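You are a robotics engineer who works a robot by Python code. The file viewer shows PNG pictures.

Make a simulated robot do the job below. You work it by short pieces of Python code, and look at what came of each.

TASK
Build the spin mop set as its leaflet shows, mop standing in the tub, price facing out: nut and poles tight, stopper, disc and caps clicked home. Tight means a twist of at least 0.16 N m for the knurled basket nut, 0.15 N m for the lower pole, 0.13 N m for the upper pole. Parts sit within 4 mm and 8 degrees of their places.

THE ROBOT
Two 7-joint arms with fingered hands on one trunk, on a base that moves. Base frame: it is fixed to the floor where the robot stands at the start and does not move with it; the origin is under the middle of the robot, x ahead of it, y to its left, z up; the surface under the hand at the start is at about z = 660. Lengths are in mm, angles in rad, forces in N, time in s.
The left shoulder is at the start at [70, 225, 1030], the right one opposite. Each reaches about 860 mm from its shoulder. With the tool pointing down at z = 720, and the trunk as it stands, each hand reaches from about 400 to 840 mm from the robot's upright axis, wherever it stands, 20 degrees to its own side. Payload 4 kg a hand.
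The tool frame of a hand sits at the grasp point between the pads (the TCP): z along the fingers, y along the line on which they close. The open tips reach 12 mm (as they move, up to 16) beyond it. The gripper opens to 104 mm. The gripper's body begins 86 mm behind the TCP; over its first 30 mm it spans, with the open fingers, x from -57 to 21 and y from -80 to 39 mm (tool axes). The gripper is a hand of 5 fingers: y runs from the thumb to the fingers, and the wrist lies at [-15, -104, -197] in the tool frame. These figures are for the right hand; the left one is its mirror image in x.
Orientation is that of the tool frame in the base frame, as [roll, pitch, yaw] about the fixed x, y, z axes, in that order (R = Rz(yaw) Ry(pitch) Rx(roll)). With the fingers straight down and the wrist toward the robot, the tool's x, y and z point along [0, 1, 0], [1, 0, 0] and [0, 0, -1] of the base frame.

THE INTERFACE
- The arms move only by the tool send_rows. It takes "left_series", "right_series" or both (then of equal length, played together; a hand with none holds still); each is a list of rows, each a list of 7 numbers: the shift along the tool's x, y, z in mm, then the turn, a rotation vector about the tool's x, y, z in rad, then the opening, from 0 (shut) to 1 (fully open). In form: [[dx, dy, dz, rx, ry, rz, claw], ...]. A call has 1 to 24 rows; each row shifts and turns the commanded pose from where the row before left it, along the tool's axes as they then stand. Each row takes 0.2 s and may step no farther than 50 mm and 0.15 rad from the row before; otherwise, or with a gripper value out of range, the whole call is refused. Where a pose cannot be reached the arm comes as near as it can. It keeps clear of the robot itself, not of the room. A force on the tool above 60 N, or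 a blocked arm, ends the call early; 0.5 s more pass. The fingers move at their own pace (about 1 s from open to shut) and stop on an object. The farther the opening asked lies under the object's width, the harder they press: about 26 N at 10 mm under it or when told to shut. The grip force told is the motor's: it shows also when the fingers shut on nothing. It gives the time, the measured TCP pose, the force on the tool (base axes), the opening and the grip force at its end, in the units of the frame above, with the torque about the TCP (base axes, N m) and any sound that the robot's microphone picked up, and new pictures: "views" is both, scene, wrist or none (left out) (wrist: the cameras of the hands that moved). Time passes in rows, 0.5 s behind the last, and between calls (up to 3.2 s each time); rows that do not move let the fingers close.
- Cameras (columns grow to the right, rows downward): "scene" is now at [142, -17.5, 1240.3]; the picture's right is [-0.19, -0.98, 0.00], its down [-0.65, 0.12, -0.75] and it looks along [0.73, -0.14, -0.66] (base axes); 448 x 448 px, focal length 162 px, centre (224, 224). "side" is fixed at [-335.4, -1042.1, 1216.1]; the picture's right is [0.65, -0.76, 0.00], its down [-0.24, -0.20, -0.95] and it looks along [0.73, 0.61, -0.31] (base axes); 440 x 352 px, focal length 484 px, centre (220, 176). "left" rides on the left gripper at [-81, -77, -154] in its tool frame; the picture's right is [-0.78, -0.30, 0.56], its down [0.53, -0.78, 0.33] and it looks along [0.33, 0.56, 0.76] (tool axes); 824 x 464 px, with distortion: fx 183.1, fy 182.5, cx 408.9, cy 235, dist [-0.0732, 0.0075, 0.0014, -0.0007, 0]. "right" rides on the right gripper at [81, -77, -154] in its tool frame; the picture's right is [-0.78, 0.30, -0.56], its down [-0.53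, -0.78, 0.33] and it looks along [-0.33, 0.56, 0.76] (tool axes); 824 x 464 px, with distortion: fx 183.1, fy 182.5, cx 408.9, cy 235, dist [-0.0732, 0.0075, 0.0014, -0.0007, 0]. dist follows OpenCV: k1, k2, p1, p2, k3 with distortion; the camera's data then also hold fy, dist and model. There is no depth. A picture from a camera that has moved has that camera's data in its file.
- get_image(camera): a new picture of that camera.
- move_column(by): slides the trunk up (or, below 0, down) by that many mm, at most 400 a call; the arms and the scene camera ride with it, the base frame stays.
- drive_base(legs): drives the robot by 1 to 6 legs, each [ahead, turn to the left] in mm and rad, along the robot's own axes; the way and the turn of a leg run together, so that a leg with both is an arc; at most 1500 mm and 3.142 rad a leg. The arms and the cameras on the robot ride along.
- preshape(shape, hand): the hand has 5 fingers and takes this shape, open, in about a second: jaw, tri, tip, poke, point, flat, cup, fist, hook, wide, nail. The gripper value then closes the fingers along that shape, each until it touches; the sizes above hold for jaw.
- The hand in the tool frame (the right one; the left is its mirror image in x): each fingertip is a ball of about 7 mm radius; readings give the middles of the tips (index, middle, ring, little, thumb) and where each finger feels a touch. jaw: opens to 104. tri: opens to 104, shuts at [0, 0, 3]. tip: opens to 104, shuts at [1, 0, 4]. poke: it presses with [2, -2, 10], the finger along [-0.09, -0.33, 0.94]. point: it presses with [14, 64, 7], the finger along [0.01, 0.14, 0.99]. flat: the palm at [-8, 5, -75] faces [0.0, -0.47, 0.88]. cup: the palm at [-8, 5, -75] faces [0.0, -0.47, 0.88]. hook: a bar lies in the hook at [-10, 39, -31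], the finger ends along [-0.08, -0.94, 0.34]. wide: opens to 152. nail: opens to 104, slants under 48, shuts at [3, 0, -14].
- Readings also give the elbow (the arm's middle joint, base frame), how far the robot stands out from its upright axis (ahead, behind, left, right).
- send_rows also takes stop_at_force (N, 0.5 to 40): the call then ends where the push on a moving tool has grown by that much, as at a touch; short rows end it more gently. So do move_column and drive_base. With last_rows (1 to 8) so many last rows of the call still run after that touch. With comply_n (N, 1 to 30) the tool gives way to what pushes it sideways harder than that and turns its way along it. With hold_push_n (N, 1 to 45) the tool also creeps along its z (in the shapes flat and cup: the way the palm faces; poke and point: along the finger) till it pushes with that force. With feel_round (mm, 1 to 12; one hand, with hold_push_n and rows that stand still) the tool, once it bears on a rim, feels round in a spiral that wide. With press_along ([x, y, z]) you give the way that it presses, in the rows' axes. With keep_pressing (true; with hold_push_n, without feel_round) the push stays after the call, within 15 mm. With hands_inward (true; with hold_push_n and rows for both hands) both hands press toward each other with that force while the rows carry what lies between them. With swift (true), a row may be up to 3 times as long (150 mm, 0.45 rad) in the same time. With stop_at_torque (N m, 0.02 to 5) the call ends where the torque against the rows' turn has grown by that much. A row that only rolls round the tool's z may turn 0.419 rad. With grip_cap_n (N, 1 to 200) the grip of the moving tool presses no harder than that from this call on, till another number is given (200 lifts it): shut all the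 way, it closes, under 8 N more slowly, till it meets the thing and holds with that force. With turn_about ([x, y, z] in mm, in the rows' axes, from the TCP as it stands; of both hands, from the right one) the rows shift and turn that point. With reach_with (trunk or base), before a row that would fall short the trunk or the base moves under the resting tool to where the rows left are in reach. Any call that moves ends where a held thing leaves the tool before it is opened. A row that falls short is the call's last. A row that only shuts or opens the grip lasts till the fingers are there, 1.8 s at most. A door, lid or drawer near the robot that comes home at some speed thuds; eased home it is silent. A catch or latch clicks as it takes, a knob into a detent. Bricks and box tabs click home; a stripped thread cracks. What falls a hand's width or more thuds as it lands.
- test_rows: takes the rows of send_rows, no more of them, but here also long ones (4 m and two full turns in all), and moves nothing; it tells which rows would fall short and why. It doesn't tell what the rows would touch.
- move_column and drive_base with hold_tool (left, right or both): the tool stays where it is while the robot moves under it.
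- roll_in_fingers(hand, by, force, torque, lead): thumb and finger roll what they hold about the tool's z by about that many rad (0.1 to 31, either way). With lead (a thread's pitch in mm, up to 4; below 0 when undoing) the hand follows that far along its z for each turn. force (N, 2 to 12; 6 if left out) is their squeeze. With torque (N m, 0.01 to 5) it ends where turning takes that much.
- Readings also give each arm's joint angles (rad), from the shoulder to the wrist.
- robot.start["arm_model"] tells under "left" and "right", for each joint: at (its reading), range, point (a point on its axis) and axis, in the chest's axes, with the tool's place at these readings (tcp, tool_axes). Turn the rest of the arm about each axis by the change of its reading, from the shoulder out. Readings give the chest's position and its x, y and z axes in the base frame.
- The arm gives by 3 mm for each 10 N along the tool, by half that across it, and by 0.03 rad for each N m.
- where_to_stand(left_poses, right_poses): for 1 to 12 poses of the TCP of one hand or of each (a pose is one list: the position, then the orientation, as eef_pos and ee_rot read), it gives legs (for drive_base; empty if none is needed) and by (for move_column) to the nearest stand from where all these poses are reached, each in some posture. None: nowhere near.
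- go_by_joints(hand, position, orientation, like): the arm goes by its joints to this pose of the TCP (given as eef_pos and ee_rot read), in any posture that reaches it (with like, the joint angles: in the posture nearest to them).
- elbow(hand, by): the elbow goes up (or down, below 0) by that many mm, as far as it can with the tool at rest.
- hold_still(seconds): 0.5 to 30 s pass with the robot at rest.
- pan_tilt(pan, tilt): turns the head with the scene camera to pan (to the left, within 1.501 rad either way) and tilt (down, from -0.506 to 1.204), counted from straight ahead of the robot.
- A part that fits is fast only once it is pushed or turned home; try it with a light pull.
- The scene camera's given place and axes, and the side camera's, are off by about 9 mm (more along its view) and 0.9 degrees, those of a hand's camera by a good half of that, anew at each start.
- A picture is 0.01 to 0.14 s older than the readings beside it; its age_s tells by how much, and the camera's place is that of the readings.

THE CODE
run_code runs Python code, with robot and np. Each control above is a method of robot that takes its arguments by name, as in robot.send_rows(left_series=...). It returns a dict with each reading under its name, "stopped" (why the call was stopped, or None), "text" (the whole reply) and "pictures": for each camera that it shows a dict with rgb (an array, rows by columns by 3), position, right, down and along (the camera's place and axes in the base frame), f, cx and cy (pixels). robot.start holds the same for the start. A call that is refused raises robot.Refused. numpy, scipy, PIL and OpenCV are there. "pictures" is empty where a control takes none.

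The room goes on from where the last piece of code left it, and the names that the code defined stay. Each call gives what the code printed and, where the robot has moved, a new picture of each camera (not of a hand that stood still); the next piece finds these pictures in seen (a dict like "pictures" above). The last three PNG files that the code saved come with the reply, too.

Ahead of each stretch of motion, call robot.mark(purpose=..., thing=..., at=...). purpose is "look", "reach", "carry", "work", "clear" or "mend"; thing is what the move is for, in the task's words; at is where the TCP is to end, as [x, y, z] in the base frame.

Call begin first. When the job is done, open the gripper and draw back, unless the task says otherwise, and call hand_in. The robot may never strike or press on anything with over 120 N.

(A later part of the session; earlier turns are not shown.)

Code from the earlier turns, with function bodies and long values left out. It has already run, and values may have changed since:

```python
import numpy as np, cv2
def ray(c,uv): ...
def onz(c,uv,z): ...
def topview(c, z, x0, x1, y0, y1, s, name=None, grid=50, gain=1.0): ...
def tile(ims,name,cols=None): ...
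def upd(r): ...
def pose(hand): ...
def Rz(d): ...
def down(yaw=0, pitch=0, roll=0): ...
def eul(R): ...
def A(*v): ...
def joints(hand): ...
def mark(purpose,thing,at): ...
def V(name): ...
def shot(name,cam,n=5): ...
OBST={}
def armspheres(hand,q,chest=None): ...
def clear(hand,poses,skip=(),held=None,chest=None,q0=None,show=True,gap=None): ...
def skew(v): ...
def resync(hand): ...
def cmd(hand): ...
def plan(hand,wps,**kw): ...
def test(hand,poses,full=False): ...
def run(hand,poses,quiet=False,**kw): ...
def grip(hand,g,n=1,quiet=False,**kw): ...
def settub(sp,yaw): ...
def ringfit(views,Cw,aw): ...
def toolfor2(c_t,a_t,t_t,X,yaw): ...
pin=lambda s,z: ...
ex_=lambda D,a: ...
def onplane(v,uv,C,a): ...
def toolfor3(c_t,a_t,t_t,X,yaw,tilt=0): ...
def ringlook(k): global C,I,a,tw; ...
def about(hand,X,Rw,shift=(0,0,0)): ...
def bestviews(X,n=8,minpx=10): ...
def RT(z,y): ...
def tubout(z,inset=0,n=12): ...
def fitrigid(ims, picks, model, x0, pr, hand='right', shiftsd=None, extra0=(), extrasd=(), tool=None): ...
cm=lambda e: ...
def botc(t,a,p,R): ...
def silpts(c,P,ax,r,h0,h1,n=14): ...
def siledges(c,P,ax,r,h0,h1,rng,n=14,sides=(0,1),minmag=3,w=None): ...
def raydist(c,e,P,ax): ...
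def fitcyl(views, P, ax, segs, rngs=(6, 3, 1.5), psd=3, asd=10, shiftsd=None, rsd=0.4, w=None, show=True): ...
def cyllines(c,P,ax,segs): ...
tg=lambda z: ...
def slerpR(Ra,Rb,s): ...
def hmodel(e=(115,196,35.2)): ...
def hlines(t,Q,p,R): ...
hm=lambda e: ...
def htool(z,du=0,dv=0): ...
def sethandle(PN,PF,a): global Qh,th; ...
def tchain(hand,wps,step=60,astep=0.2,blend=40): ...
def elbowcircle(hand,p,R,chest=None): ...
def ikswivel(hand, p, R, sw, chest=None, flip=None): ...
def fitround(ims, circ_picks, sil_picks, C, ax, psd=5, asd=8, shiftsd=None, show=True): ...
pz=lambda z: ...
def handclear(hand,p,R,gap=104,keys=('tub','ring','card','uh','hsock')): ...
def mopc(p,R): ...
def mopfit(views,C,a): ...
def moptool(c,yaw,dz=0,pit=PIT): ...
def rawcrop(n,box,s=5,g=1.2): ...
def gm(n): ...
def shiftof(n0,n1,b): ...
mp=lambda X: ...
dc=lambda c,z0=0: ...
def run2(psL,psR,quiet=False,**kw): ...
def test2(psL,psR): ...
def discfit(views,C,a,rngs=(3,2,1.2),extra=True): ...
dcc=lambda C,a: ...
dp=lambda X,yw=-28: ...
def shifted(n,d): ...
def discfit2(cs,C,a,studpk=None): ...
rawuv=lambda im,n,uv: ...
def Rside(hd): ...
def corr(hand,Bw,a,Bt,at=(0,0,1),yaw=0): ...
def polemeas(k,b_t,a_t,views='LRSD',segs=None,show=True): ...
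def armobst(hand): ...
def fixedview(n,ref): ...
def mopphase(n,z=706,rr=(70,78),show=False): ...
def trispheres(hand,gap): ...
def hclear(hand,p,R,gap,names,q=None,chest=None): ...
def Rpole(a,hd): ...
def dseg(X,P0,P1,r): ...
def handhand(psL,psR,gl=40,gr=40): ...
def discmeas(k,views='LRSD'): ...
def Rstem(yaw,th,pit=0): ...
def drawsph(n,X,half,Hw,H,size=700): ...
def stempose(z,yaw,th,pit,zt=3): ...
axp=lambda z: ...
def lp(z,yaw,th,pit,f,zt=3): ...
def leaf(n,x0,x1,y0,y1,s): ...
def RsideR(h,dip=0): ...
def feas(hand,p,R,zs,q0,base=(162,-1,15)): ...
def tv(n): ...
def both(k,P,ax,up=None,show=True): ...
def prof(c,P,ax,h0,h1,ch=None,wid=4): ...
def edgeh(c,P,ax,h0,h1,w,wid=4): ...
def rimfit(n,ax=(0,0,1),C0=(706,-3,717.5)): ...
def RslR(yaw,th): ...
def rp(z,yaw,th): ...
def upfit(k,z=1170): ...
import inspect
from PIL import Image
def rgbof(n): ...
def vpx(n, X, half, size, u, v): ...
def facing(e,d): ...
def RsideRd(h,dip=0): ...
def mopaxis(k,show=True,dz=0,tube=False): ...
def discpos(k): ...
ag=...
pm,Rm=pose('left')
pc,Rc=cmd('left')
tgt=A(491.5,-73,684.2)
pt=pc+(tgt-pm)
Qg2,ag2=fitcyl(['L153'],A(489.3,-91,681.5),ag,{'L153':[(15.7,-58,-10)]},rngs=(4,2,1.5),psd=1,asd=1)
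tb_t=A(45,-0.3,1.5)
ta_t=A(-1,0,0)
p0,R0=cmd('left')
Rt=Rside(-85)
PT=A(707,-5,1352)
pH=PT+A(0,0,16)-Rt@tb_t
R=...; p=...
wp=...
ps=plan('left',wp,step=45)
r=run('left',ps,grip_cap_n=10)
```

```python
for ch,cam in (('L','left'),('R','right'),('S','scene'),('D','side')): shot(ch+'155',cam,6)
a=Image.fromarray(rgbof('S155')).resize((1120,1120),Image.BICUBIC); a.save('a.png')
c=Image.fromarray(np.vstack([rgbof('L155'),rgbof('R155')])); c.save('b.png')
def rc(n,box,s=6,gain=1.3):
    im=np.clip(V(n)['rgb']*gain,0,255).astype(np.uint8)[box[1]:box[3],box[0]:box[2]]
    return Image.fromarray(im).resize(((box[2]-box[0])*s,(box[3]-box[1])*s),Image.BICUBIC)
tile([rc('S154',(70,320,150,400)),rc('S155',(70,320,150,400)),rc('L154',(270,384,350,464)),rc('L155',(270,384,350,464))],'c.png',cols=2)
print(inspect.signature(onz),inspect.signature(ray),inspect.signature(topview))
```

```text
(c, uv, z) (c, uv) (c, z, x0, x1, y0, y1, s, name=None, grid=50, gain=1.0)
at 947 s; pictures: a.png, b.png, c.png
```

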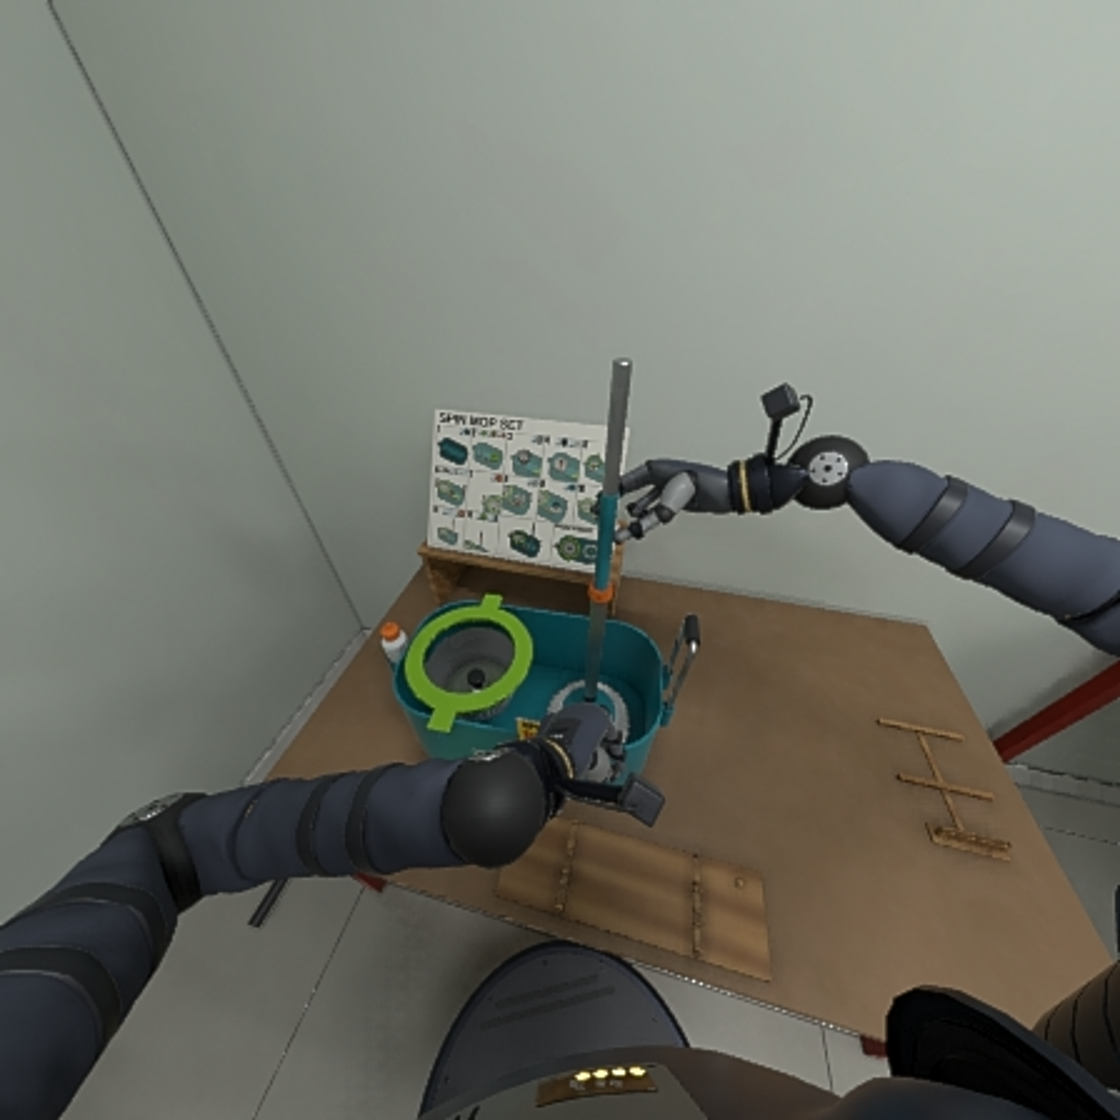

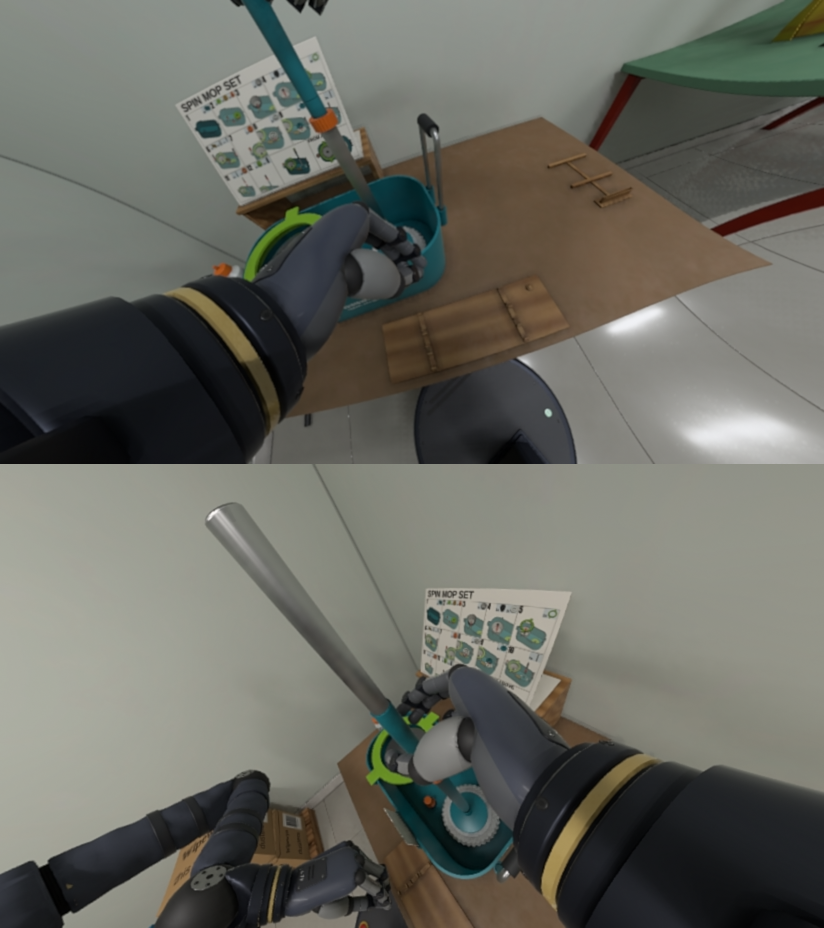

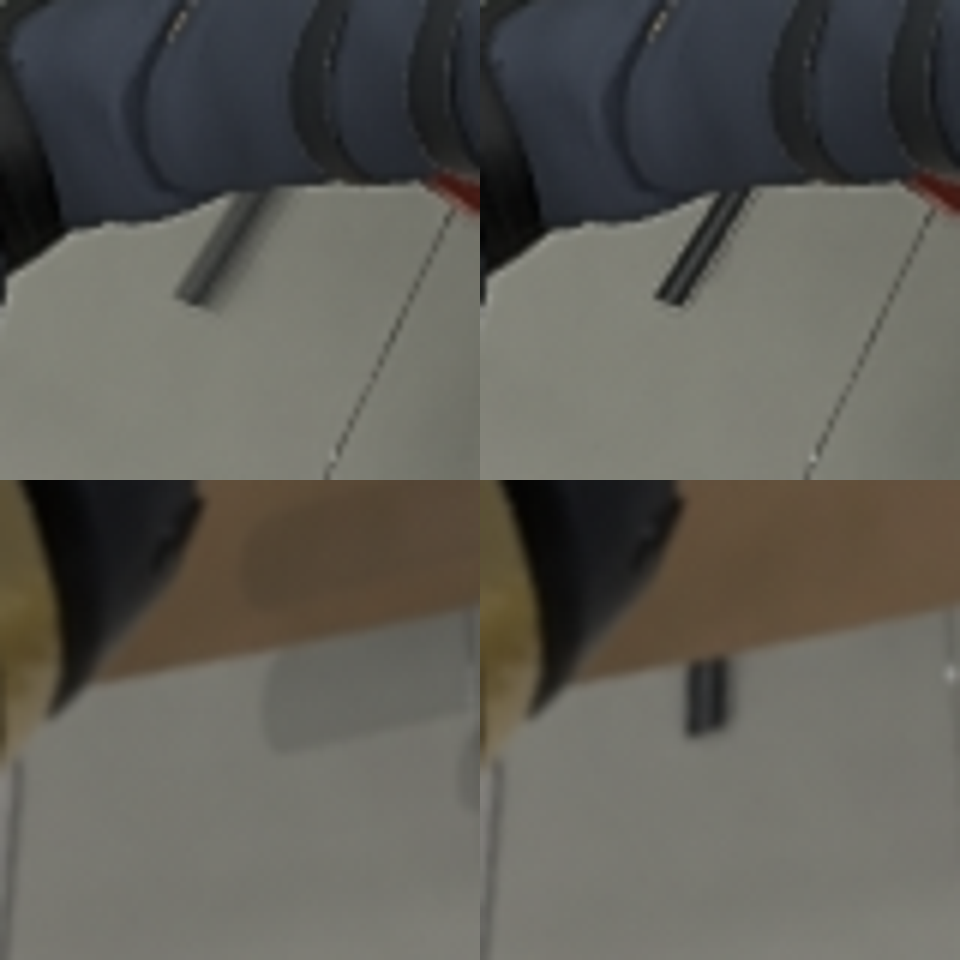

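```python
S=V('S155'); L=V('L155')
e1=onz(S,(70+(670-480)/6-0.5,320+302/6-0.5),16); e2=onz(S,(70+(738-480)/6-0.5,320+190/6-0.5),16)
l1=onz(L,(270+(707-480)/6-0.5,384+(735-480)/6-0.5),16); l2=onz(L,(270+(707-480)/6-0.5,384+(660-480)/6-0.5),16)
print(e1,e2,l1,l2)
print('leg foot',onz(S,(382/2.5,886/2.5),0),'right leg',onz(S,(875/2.5,1052/2.5),0))
print('table corners',onz(V('S150'),(187/2,662/2),660),onz(V('S150'),(896/2,848/2),660),onz(V('S150'),(742/2,500/2),660),onz(V('S150'),(335/2,460/2),660))
print('wall',onz(V('S150'),(295/2,505/2),0),onz(V('S150'),(25/2,896/2),0),onz(V('S150'),(175/2,660/2),0))
print('base front',onz(S,(560/2.5,941/2.5),200),onz(S,(560/2.5,941/2.5),250))
topview(V('S150'),0,-200,1200,-700,1100,0.6,'a.png',grid=100,gain=1.3)
topview(V('R151'),0,-800,1000,-300,1500,0.55,'b.png',grid=100,gain=1.5)
topview(V('L152'),0,-600,1000,-900,900,0.55,'c.png',grid=100,gain=1.5)
```

```text
[410.95 845.94  16.  ] [511.61 828.72  16.  ] [407.7  842.15  16.  ] [460.69 834.2   16.  ]
leg foot [517.23 541.72   0.  ] right leg [ 307.85 -703.46    0.  ]
table corners [481.19 590.37 660.  ] [ 324.14 -675.9   660.  ] [1028.1  -853.48  660.  ] [1110.29  481.75  660.  ]
wall [1395.9   962.96    0.  ] [  81.97 1126.21    0.  ] [ 625.89 1108.49    0.  ]
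base front [422.33  28.54 200.  ] [417.83  28.35 250.  ]
at 947 s; pictures: a.png, b.png, c.png
```

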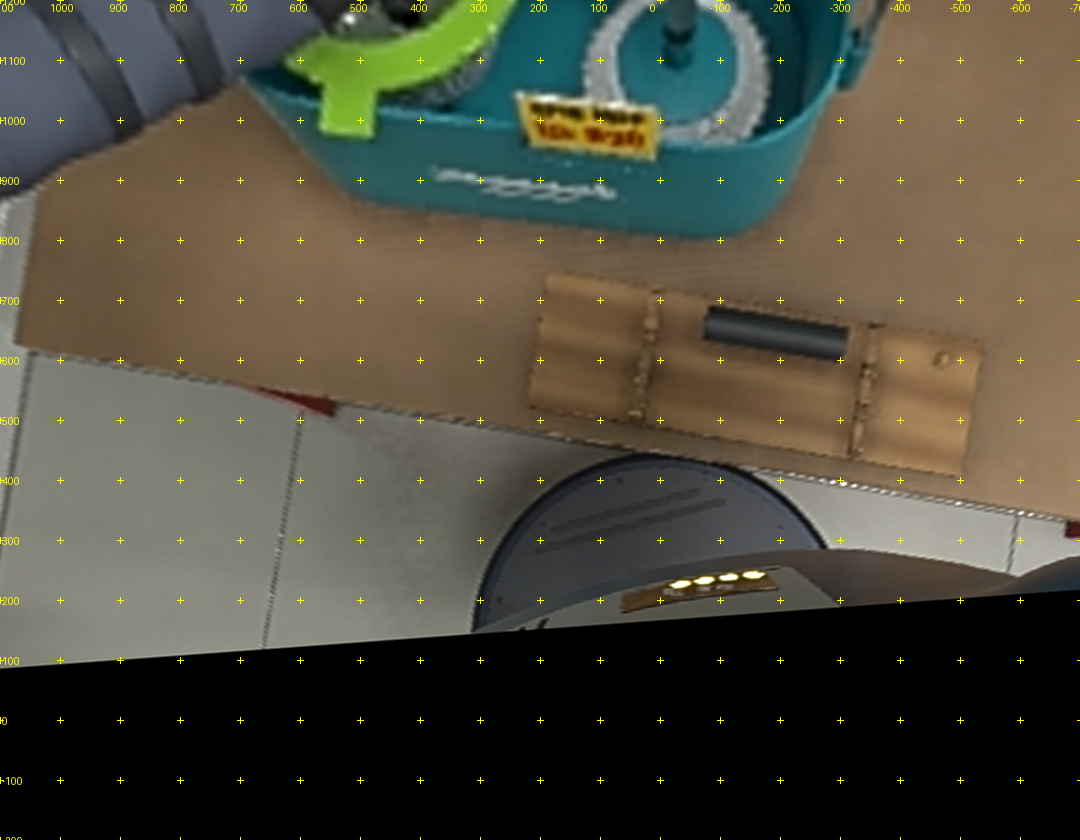

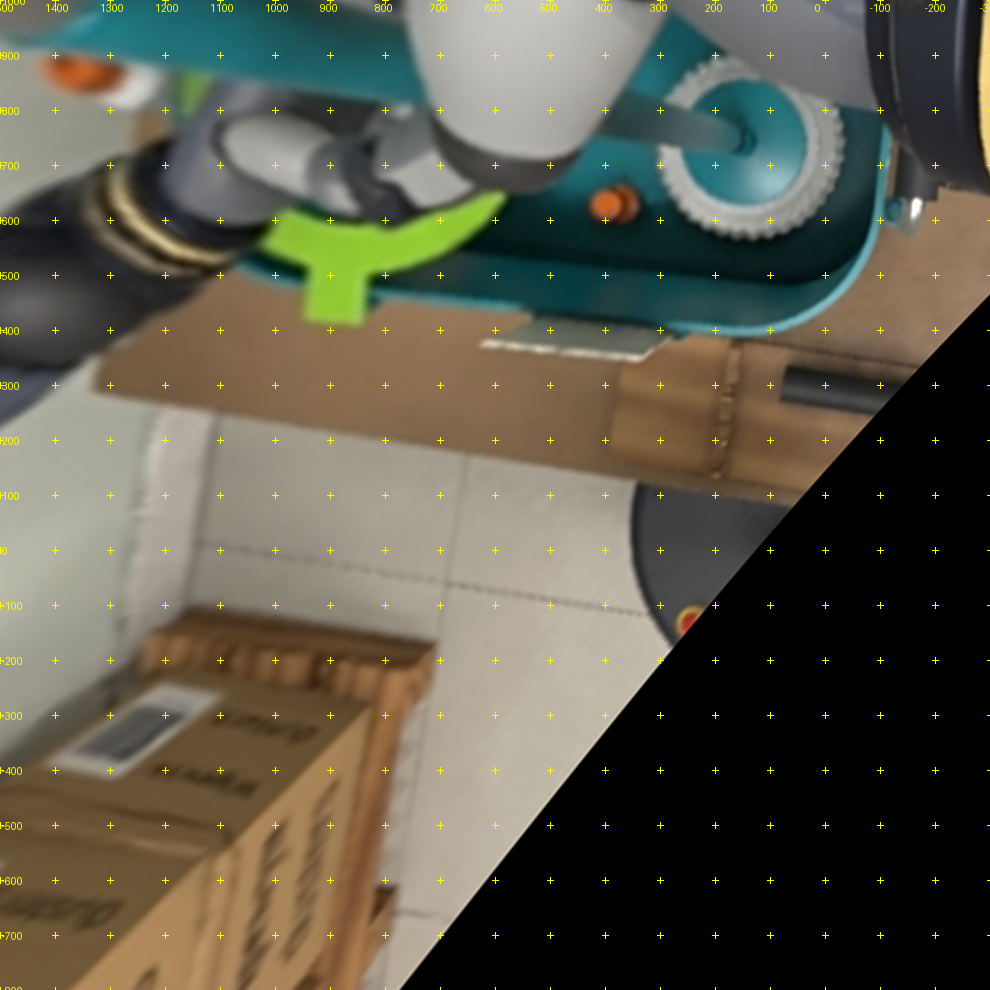

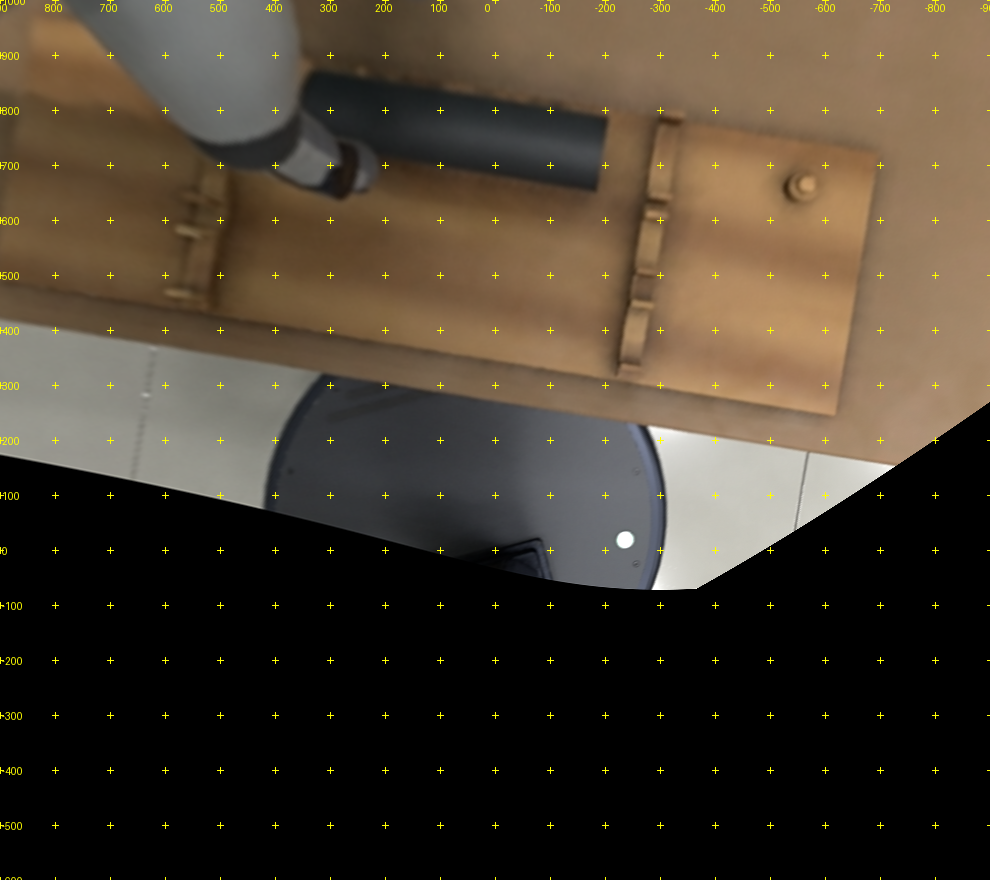

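```python
for X in (A(-350,200,0),A(-300,450,0),A(-300,-200,0),A(-200,700,500)):
    print(X,bestviews(X,8,5))
TU=A(0.987,-0.16,0); TV=A(0.16,0.987,0)
TF=A(471,834,15.7)
Rf=down(80.7)
print(robot.where_to_stand(left_poses=[[*(TF+A(0,0,4)),*eul(Rf)]])['text'])
for (u,v,phi) in ((-150,330,10),(-150,330,0),(-130,300,5),(-120,330,10),(-100,280,0)):
    b=u*TU+v*TV
    print((u,v,phi),b.round(),feas('left',TF+A(0,0,4),Rf,(510,550,600),np.array([0.8,0.9,-1.4,1.3,0,-1.2,1.5]),base=(b[0],b[1],phi-9.2)))
```

```text
[-350.  200.    0.] [('R118', np.float64(0.54)), ('R115', np.float64(0.54)), ('R116', np.float64(0.54)), ('L5', np.float64(0.54)), ('R117', np.float64(0.54)), ('R119', np.float64(0.53)), ('R114', np.float64(0.53)), ('R108', np.float64(0.52))]
[-300.  450.    0.] [('R39', np.float64(0.83)), ('L78', np.float64(0.79)), ('L89', np.float64(0.78)), ('R118', np.float64(0.29)), ('R116', np.float64(0.29)), ('R115', np.float64(0.29)), ('R117', np.float64(0.29)), ('R119', np.float64(0.29))]
[-300. -200.    0.] [('R140', np.float64(0.52)), ('R144', np.float64(0.52)), ('R141', np.float64(0.52)), ('R142', np.float64(0.52)), ('R143', np.float64(0.52)), ('R137', np.float64(0.51)), ('R139', np.float64(0.5)), ('R136', np.float64(0.48))]
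[-200.  700.  500.] [('R116', np.float64(0.53)), ('R115', np.float64(0.53)), ('R118', np.float64(0.53)), ('R117', np.float64(0.53)), ('R119', np.float64(0.52)), ('R114', np.float64(0.52)), ('R108', np.float64(0.5)), ('R107', np.float64(0.46))]
legs: [[0.0, 1.25], [237.2, 0.0], [0.0, -1.25]]
by: -700.0
(-150, 330, 10) [-95. 350.   0.] 510:0.67[0.8, 0.7, -1.1, 1.0, 0.5, -1.3, 1.9] 550:0.53[0.8, 0.6, -1.1, 0.9, 0.4, -1.2, 1.9] 600:0.23[0.8, 0.5, -1.1, 0.6, 0.4, -1.0, 1.8]
(-150, 330, 0) [-95. 350.   0.] 510:0.70[0.6, 1.0, -1.1, 1.2, 0.6, -1.3, 2.0] 550:0.72[0.6, 0.9, -1.1, 1.1, 0.5, -1.2, 2.0] 600:0.49[0.6, 0.8, -1.1, 0.8, 0.5, -1.1, 2.0]
(-130, 300, 5) [-80. 317.   0.] 510:0.73[0.7, 0.9, -1.1, 1.1, 0.5, -1.3, 1.9] 550:0.65[0.7, 0.8, -1.1, 1.0, 0.5, -1.2, 1.9] 600:0.39[0.7, 0.7, -1.1, 0.7, 0.5, -1.0, 1.9]
(-120, 330, 10) [-66. 345.   0.] 510:0.64[0.7, 0.8, -1.1, 1.2, 0.5, -1.4, 1.9] 550:0.70[0.7, 0.7, -1.1, 1.0, 0.4, -1.3, 1.9] 600:0.46[0.7, 0.6, -1.1, 0.8, 0.4, -1.1, 1.9]
(-100, 280, 0) [-54. 292.   0.] 510:0.82[0.5, 1.2, -1.1, 1.3, 0.6, -1.2, 2.0] 550:0.79[0.5, 1.1, -1.1, 1.1, 0.6, -1.1, 2.0] 600:0.56[0.5, 0.9, -1.1, 0.9, 0.5, -1.0, 2.0]
at 947 s; pictures: scene, side
```

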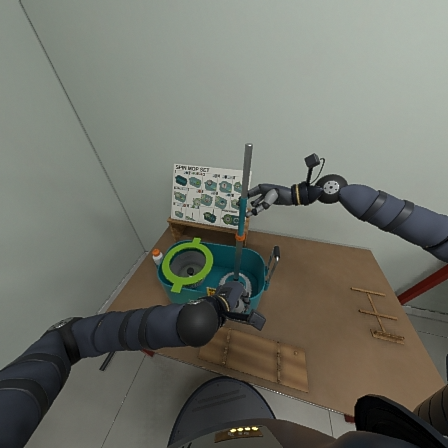

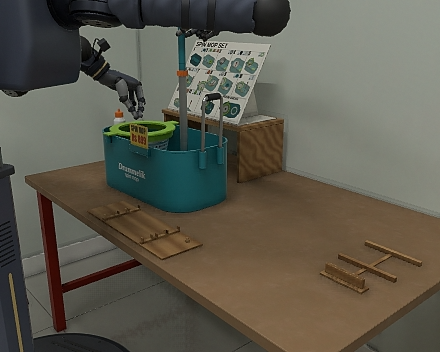

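```python
Image.fromarray(np.vstack([rgbof('R118'),rgbof('R140'),rgbof('R108')])).save('a.png')
topview(V('R118'),0,-900,600,-400,1200,0.6,'b.png',grid=100,gain=1.5)
topview(V('R140'),0,-900,600,-400,1200,0.6,'c.png',grid=100,gain=1.5)
```

```text
at 947 s; pictures: a.png, b.png, c.png
```

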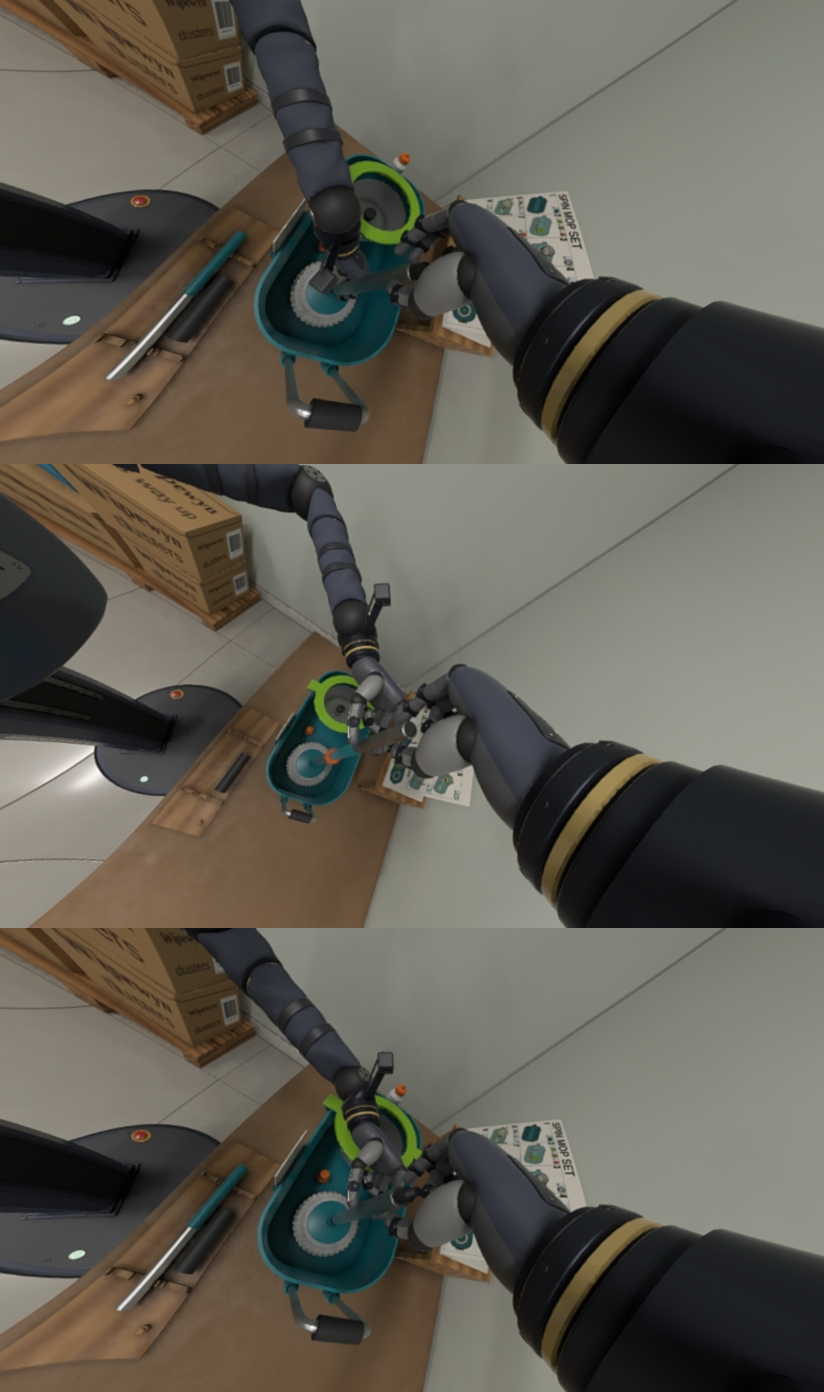

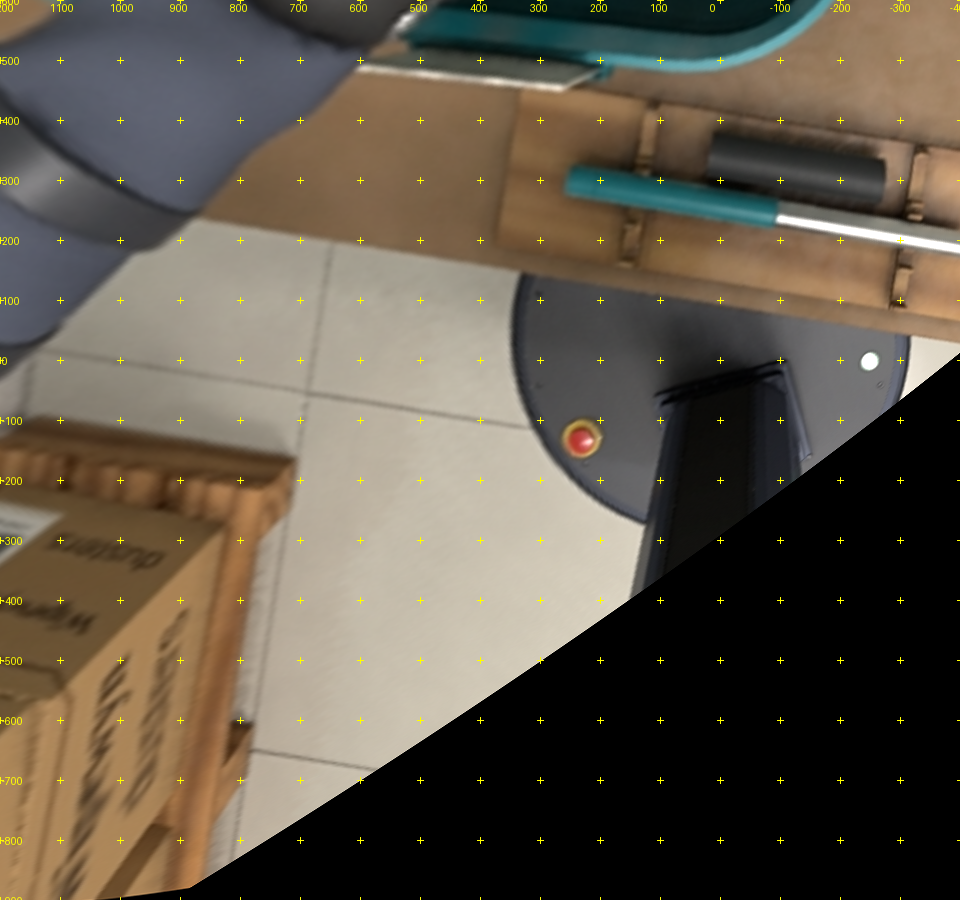

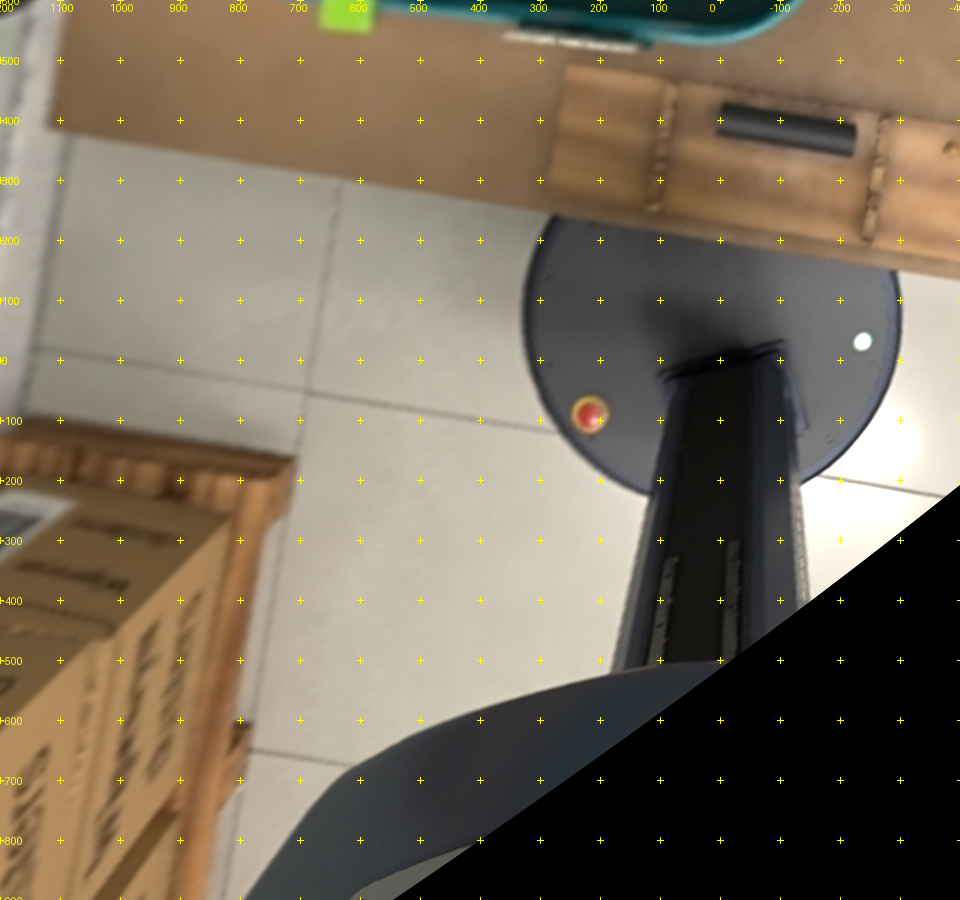

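```python
from scipy.optimize import fsolve
def legsim(b,legs,n=12):
    x,y,h=b; out=[]
    for s,t in legs:
        for i in range(n):
            h+=t/n/2; x+=s/n*np.cos(h); y+=s/n*np.sin(h); h+=t/n/2; out.append((x,y,h))
    return out
def solvelegs(b,goal,s1,s3,guess):
    def f(v):
        e=legsim(b,[(s1,v[0]),(v[1],0),(s3,goal[2]-b[2]-v[0])])[-1]; return [e[0]-goal[0],e[1]-goal[1]]
    v=fsolve(f,guess); return [[s1,float(v[0])],[float(v[1]),0.0],[s3,float(goal[2]-b[2]-v[0])]]
B0=(157.8,1.6,0.262); BG=(-80,317,np.radians(-4))
legs=solvelegs(B0,BG,-90,0,[-1.2,-350]); print(legs)
resync('left')
pr,Rr=cmd('right'); pl,Rl=cmd('left')
pk=A(584,-95,1205)
psR=plan('right',[(pr-40*Rr[:,2],Rr,0.36),(pr-80*Rr[:,2],Rr,0.36),(A(670,-95,1210),Rr,0.36),(pk,Rr,0.36)],step=35)
print(len(psR),test('right',psR))
for p,R,g in psR: print(p.round(),hclear('right',p,R,36,['fullpole','handle']))
qR=clear('right',psR,skip=('poles','mop','lpole','upole','uh','rarm'),gap=36)
def robotspheres(qL,pL,RL,qR,pR,RR,chest=None,gl=50,gr=36):
    HL=trispheres('left',gl); HL[:,:3]=HL[:,:3]@RL.T+pL
    HR=trispheres('right',gr); HR[:,:3]=HR[:,:3]@RR.T+pR
    return np.r_[HL,armspheres('left',qL,chest)],np.r_[HR,armspheres('right',qR,chest)]
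SL,SR=robotspheres(joints('left'),pl,Rl,qR,pk,Rr)
def moved(S,b0,b1,dz=0):
    T=S.copy(); T[:,:3]=(S[:,:3]-A(b0[0],b0[1],0))@Rz(np.degrees(b1[2]-b0[2])).T+A(b1[0],b1[1],dz); return T
def dbox2(X,u0,u1,v0,v1,z0,z1):
    u=X@TU; v=X@TV; d=np.c_[np.maximum(u0-u,u-u1),np.maximum(v0-v,v-v1),np.maximum(z0-X[:,2],X[:,2]-z1)]
    return np.linalg.norm(np.clip(d,0,None),axis=1)+np.minimum(d.max(1),0)
OBST['ttop']=lambda X: dbox2(X,385,1100,-800,662,590,670)
OBST['leg']=lambda X: dbox2(X,415,470,595,650,0,640)
OBST['wall']=lambda X: 1120-X@TV
OBST['cartons']=lambda X: dbox2(X,-1500,-270,665,1200,0,900)
OBST['floor']=lambda X: X[:,2]
NM=['fullpole','card','tub','ring','handle','bottle','ttop','leg','wall','cartons','floor']
def sweep(Ss,b0,states):
    res={}
    for nm_,S in Ss.items():
        for i,(b,dz) in enumerate(states):
            T=moved(S,b0,b,dz)
            for n in NM:
                d=float((OBST[n](T[:,:3])-T[:,3]).min())
                if d<res.get((nm_,n),(1e9,))[0]: res[(nm_,n)]=(round(d),i)
    return {k:v for k,v in res.items() if v[0]<120}
print(sweep({'L':SL,'R':SR},B0,[(b,0) for b in legsim(B0,legs)]))
print(sweep({'R':SR},B0,[(BG,dz) for dz in range(0,-760,-30)]))
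```

```text
[[-90, -1.3167432397836587], [-325.47952027942114, 0.0], [0, 0.9849300697038855]]
8 every row is in reach
[ 715.  -21. 1180.] {'fullpole': 7, 'handle': 661}
[ 727.  -46. 1196.] {'fullpole': 26, 'handle': 663}
[ 727.  -72. 1210.] {'fullpole': 43, 'handle': 664}
[ 697.  -85. 1210.] {'fullpole': 44, 'handle': 657}
[ 665.  -93. 1209.] {'fullpole': 54, 'handle': 652}
[ 633.  -95. 1208.] {'fullpole': 71, 'handle': 650}
[ 600.  -95. 1206.] {'fullpole': 90, 'handle': 650}
[ 584.  -95. 1205.] {'fullpole': 99, 'handle': 651}
n 8 ikerr 0.0 margin 0.22 qend [ 1.29  1.69 -1.16  2.3   2.37 -0.64  0.48] | hand-fullpole 8@0#0
{('L', 'card'): (89, 8), ('L', 'tub'): (112, 0)}
{('R', 'ttop'): (48, 21)}
at 947 s; pictures: scene, side
```

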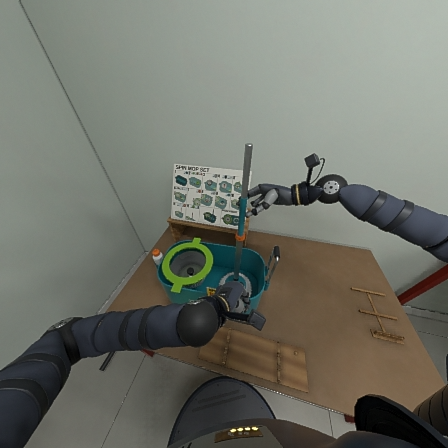

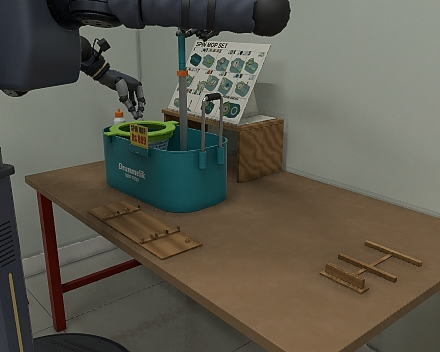

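```python
NM=['fullpole','card','tub','ring','uh','bottle','ttop','leg','wall','cartons','floor']
print(OBST['uh'](np.array([[690,-134,1010.]])))
BG=(-95,325,np.radians(-4))
legs=solvelegs(B0,BG,-90,0,[-1.2,-350]); print(legs)
pl2=A(430,235,975); Rl2=down(38)
for pk,yw in ((A(590,-35,1165),25.5),(A(585,-10,1150),30),(A(590,-20,1130),25.5)):
    Rk=RslR(yw,60)
    psR=plan('right',[(pr-40*Rr[:,2],Rr,0.36),(pr-72*Rr[:,2],Rr,0.36),(A(665,-80,1195),Rr,0.36),(pk,Rk,0.36)],n=10)
    psL=plan('left',[(pl2,Rl2,0.48)],n=10)
    print(pk,test2(psL,psR))
    qR=clear('right',psR,skip=('poles','mop','lpole','upole','rarm','handle'),gap=36)
    qL=clear('left',psL,skip=('poles','mop','lpole','upole','rarm','handle'),gap=50)
    print([hclear('right',p,R,36,['fullpole'])['fullpole'] for p,R,g in psR],handhand(psL,psR))
    SL,SR=robotspheres(qL,pl2,Rl2,qR,pk,Rk)
    print(sweep({'L':SL,'R':SR},B0,[(b,0) for b in legsim(B0,legs)]),sweep({'R':SR},B0,[(BG,dz) for dz in range(0,-760,-30)]))
```

```text
[0.]
[[-90, -1.2927402476390333], [-340.3814922871165, 0.0], [0, 0.9609270775592601]]
[ 590.  -35. 1165.] left hand would fall short: row 5, 6, 7, 8, 9 (row 5: joint 4 at its end (1 is at the shoulder); short by 11.0 mm and 0.035 rad; the last pose is in reach with the trunk moved by 100.0 mm; with reach_with the robot looks for a place from which the rows are in 
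n 10 ikerr 0.1 margin 0.18 qend [ 1.26  1.5  -1.25  2.34  1.97 -0.48  0.79] | hand-fullpole 6@0#0
n 10 ikerr 39.4 margin 0.03 qend [ 1.81  0.43 -2.17  2.48  1.04 -1.65  2.52] | hand-card 48@0#16
[6, 18, 36, 33, 32, 36, 42, 44, 48, 53] [171, 178, 188, 198, 211, 225, 222, 207, 194, 188]
{('L', 'fullpole'): (52, 8), ('L', 'card'): (89, 5), ('R', 'fullpole'): (99, 0)} {('R', 'ttop'): (48, 19)}
[ 585.  -10. 1150.] left hand would fall short: row 5, 6, 7, 8, 9 (row 5: joint 4 at its end (1 is at the shoulder); short by 11.0 mm and 0.035 rad; the last pose is in reach with the trunk moved by 100.0 mm; with reach_with the robot looks for a place from which the rows are in 
n 10 ikerr 0.1 margin 0.21 qend [ 1.25  1.39 -1.28  2.3   1.95 -0.48  0.76] | hand-fullpole 7@0#0
n 10 ikerr 39.4 margin 0.03 qend [ 1.81  0.43 -2.17  2.48  1.04 -1.65  2.52] | hand-card 48@0#16
[6, 20, 37, 32, 33, 36, 34, 32, 39, 44] [171, 178, 188, 198, 211, 225, 207, 190, 175, 168]
{('L', 'fullpole'): (52, 8), ('L', 'card'): (89, 5), ('R', 'fullpole'): (80, 0)} {('R', 'ttop'): (43, 17)}
[ 590.  -20. 1130.] left hand would fall short: row 5, 6, 7, 8, 9 (row 5: joint 4 at its end (1 is at the shoulder); short by 11.0 mm and 0.035 rad; the last pose is in reach with the trunk moved by 100.0 mm; with reach_with the robot looks for a place from which the rows are in 
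n 10 ikerr 0.1 margin 0.18 qend [ 1.21  1.44 -1.32  2.34  1.82 -0.39  0.84] | hand-fullpole 7@0#0
n 10 ikerr 39.4 margin 0.03 qend [ 1.81  0.43 -2.17  2.48  1.04 -1.65  2.52] | hand-card 48@0#16
[6, 21, 37, 32, 33, 38, 38, 36, 41, 46] [171, 178, 188, 198, 211, 225, 209, 195, 182, 176]
{('L', 'fullpole'): (52, 8), ('L', 'card'): (89, 5), ('R', 'fullpole'): (87, 0), ('R', 'uh'): (103, 0)} {('R', 'ttop'): (45, 16)}
at 947 s; pictures: scene, side
```

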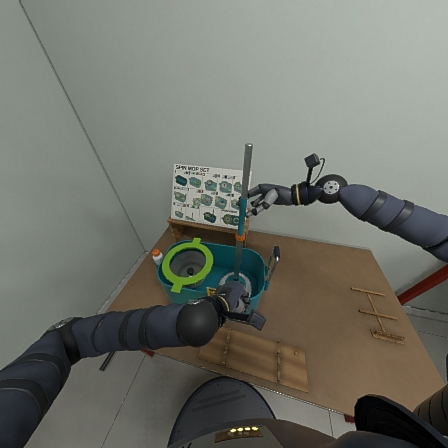

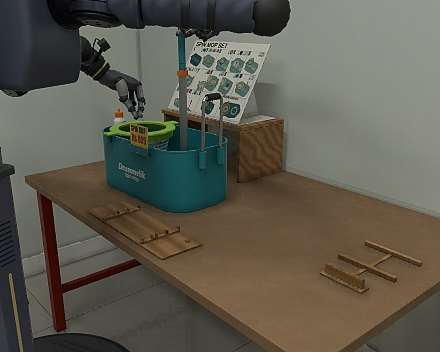

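```python
pk=A(588,-40,1168); Rk=RslR(25.5,60)
psR=plan('right',[(pr-40*Rr[:,2],Rr,0.38),(pr-72*Rr[:,2],Rr,0.38),(A(665,-82,1195),Rr,0.38),(pk,Rk,0.38)],n=10)
psL=[(pl,Rl,0.48)]*10
hh=handhand(psL,psR); print(hh,test('right',psR))
qR=clear('right',psR,skip=('poles','mop','lpole','upole','rarm','handle'),gap=36)
SL,SR=robotspheres(joints('left'),pl,Rl,qR,pk,Rk)
print(sweep({'L':SL,'R':SR},B0,[(b,0) for b in legsim(B0,legs)]),sweep({'R':SR},B0,[(BG,dz) for dz in range(0,-760,-30)]))
if min(hh)>40:
    mark('mend','black grip tube (fell to the floor): right hand clear of the mop',pk)
    r=run2(psL,psR)
```

```text
[168, 168, 168, 168, 168, 168, 157, 137, 118, 109] every row is in reach
n 10 ikerr 0.1 margin 0.17 qend [ 1.26  1.52 -1.24  2.34  2.01 -0.49  0.76] | hand-fullpole 6@0#0
{('L', 'card'): (88, 0), ('L', 'tub'): (112, 0), ('L', 'uh'): (114, 0), ('R', 'fullpole'): (105, 0)} {('R', 'ttop'): (51, 19)}
  | left joints allow a turn about the tool's z of: [1.222, -0.698]
  | right joints allow a turn about the tool's z of: [2.793, 0.0]
left p [509.6, -24.2, 960.7] z [-0.012, -0.387, -0.922] yaw -6.3 F [0.5, 0.5, -0.7] T [0.04, 0.0, -0.02] gap 49.1 gf 0.1
    q [0.819, 0.295, -1.407, 2.264, 0.326, -1.449, 1.463] t 949.7 chest z 1250.7
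right p [589.1, -38.7, 1168.3] z [-0.374, 0.782, -0.498] yaw 25.5 F [-0.2, -0.5, 0.3] T [0.02, -0.02, 0.01] gap 38.0 gf 0.0
    q [1.187, 1.522, -1.173, 2.332, 2.039, -0.489, 0.724] t 949.7 chest z 1250.7
    cmd [509.34 -24.57 960.77] [ 588.12  -39.85 1168.08]
at 950 s; pictures: scene, right, left, side
```

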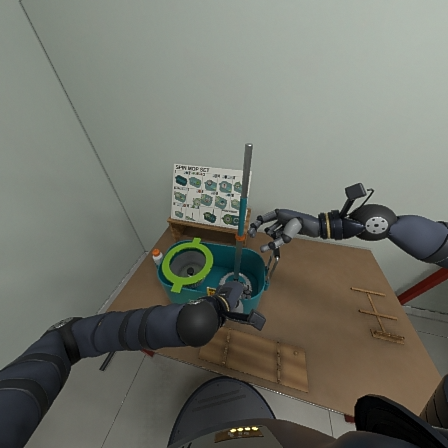

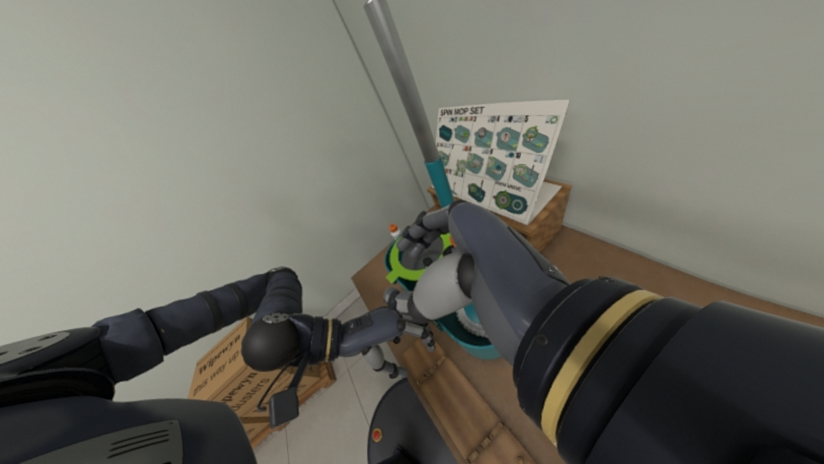

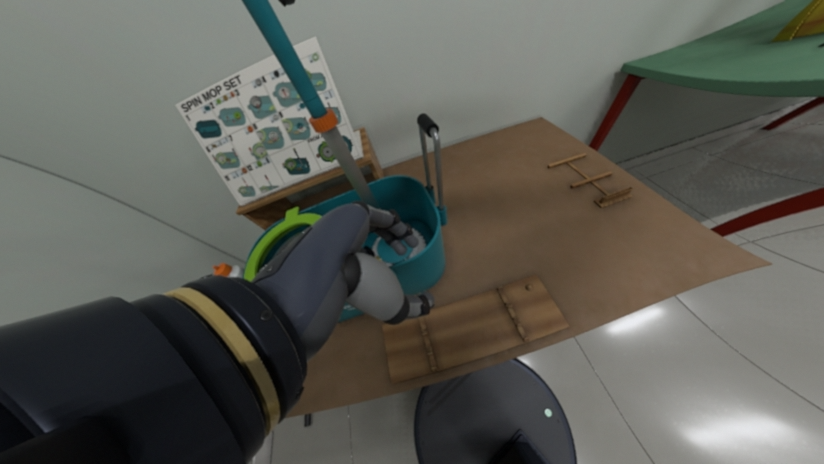

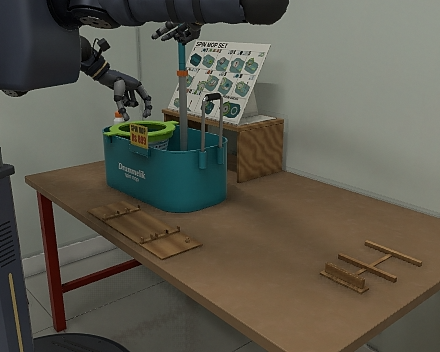

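```python
mark('mend','black grip tube on the floor',TF+A(0,0,4))
r=robot.drive_base(legs=legs)
upd(r); print(r['stopped']); print(r['text'][-700:])
resync('left'); resync('right')
for ch,cam in (('L','left'),('R','right'),('S','scene'),('D','side')): shot(ch+'156',cam,4)
Image.fromarray(rgbof('S156')).resize((1120,1120),Image.BICUBIC).save('a.png')
print(pose('left'),pose('right'))
```

```text
None
.0]
right_ee_rot: [-3.142, -1.052, 1.704]
right_contact_force: [0.8, -0.1, -0.7]
right_wrist_torque: [-0.01, -0.04, 0.0]
right_finger_gap: 38.0
right_grasp_force: 0.0
right_shape: tri
right_fingertips: [[9.2, 27.2, 4.2], [-9.5, 27.4, 3.6], [-25.2, -6.9, -55.1], [-36.2, -7.5, -62.1], [0.1, -28.2, 2.5]]
right_joint angles: [1.183, 1.524, -1.169, 2.33, 2.046, -0.489, 0.716]
right_elbow: [-17.2, -229.6, 1245.2]
trunk travel left (down, up): [-746.0, 194.0]
robot x, y, heading: [-93.3, 330.3, -0.051]
stands out: [472.0, 270.0, 369.0, 623.0]
chest position: [-93.6, 328.2, 1250.1]
chest axes: [[0.9987, -0.0501, 0.0], [0.0501, 0.9987, 0.0006], [-0.0001, -0.0006, 1.0]]
head pan, tilt: [-0.188, 0.726]
(array([229.5, 199.7, 960.6]), array([[ 0.39,  0.91, -0.13],
       [ 0.84, -0.4 , -0.37],
       [-0.38,  0.03, -0.92]])) (array([ 302.5,  158.2, 1168. ]), array([[-0.07,  0.99, -0.11],
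       [ 0.49,  0.13,  0.86],
       [ 0.87,  0.  , -0.5 ]]))
at 958 s; pictures: scene, right, left, side, a.png
```

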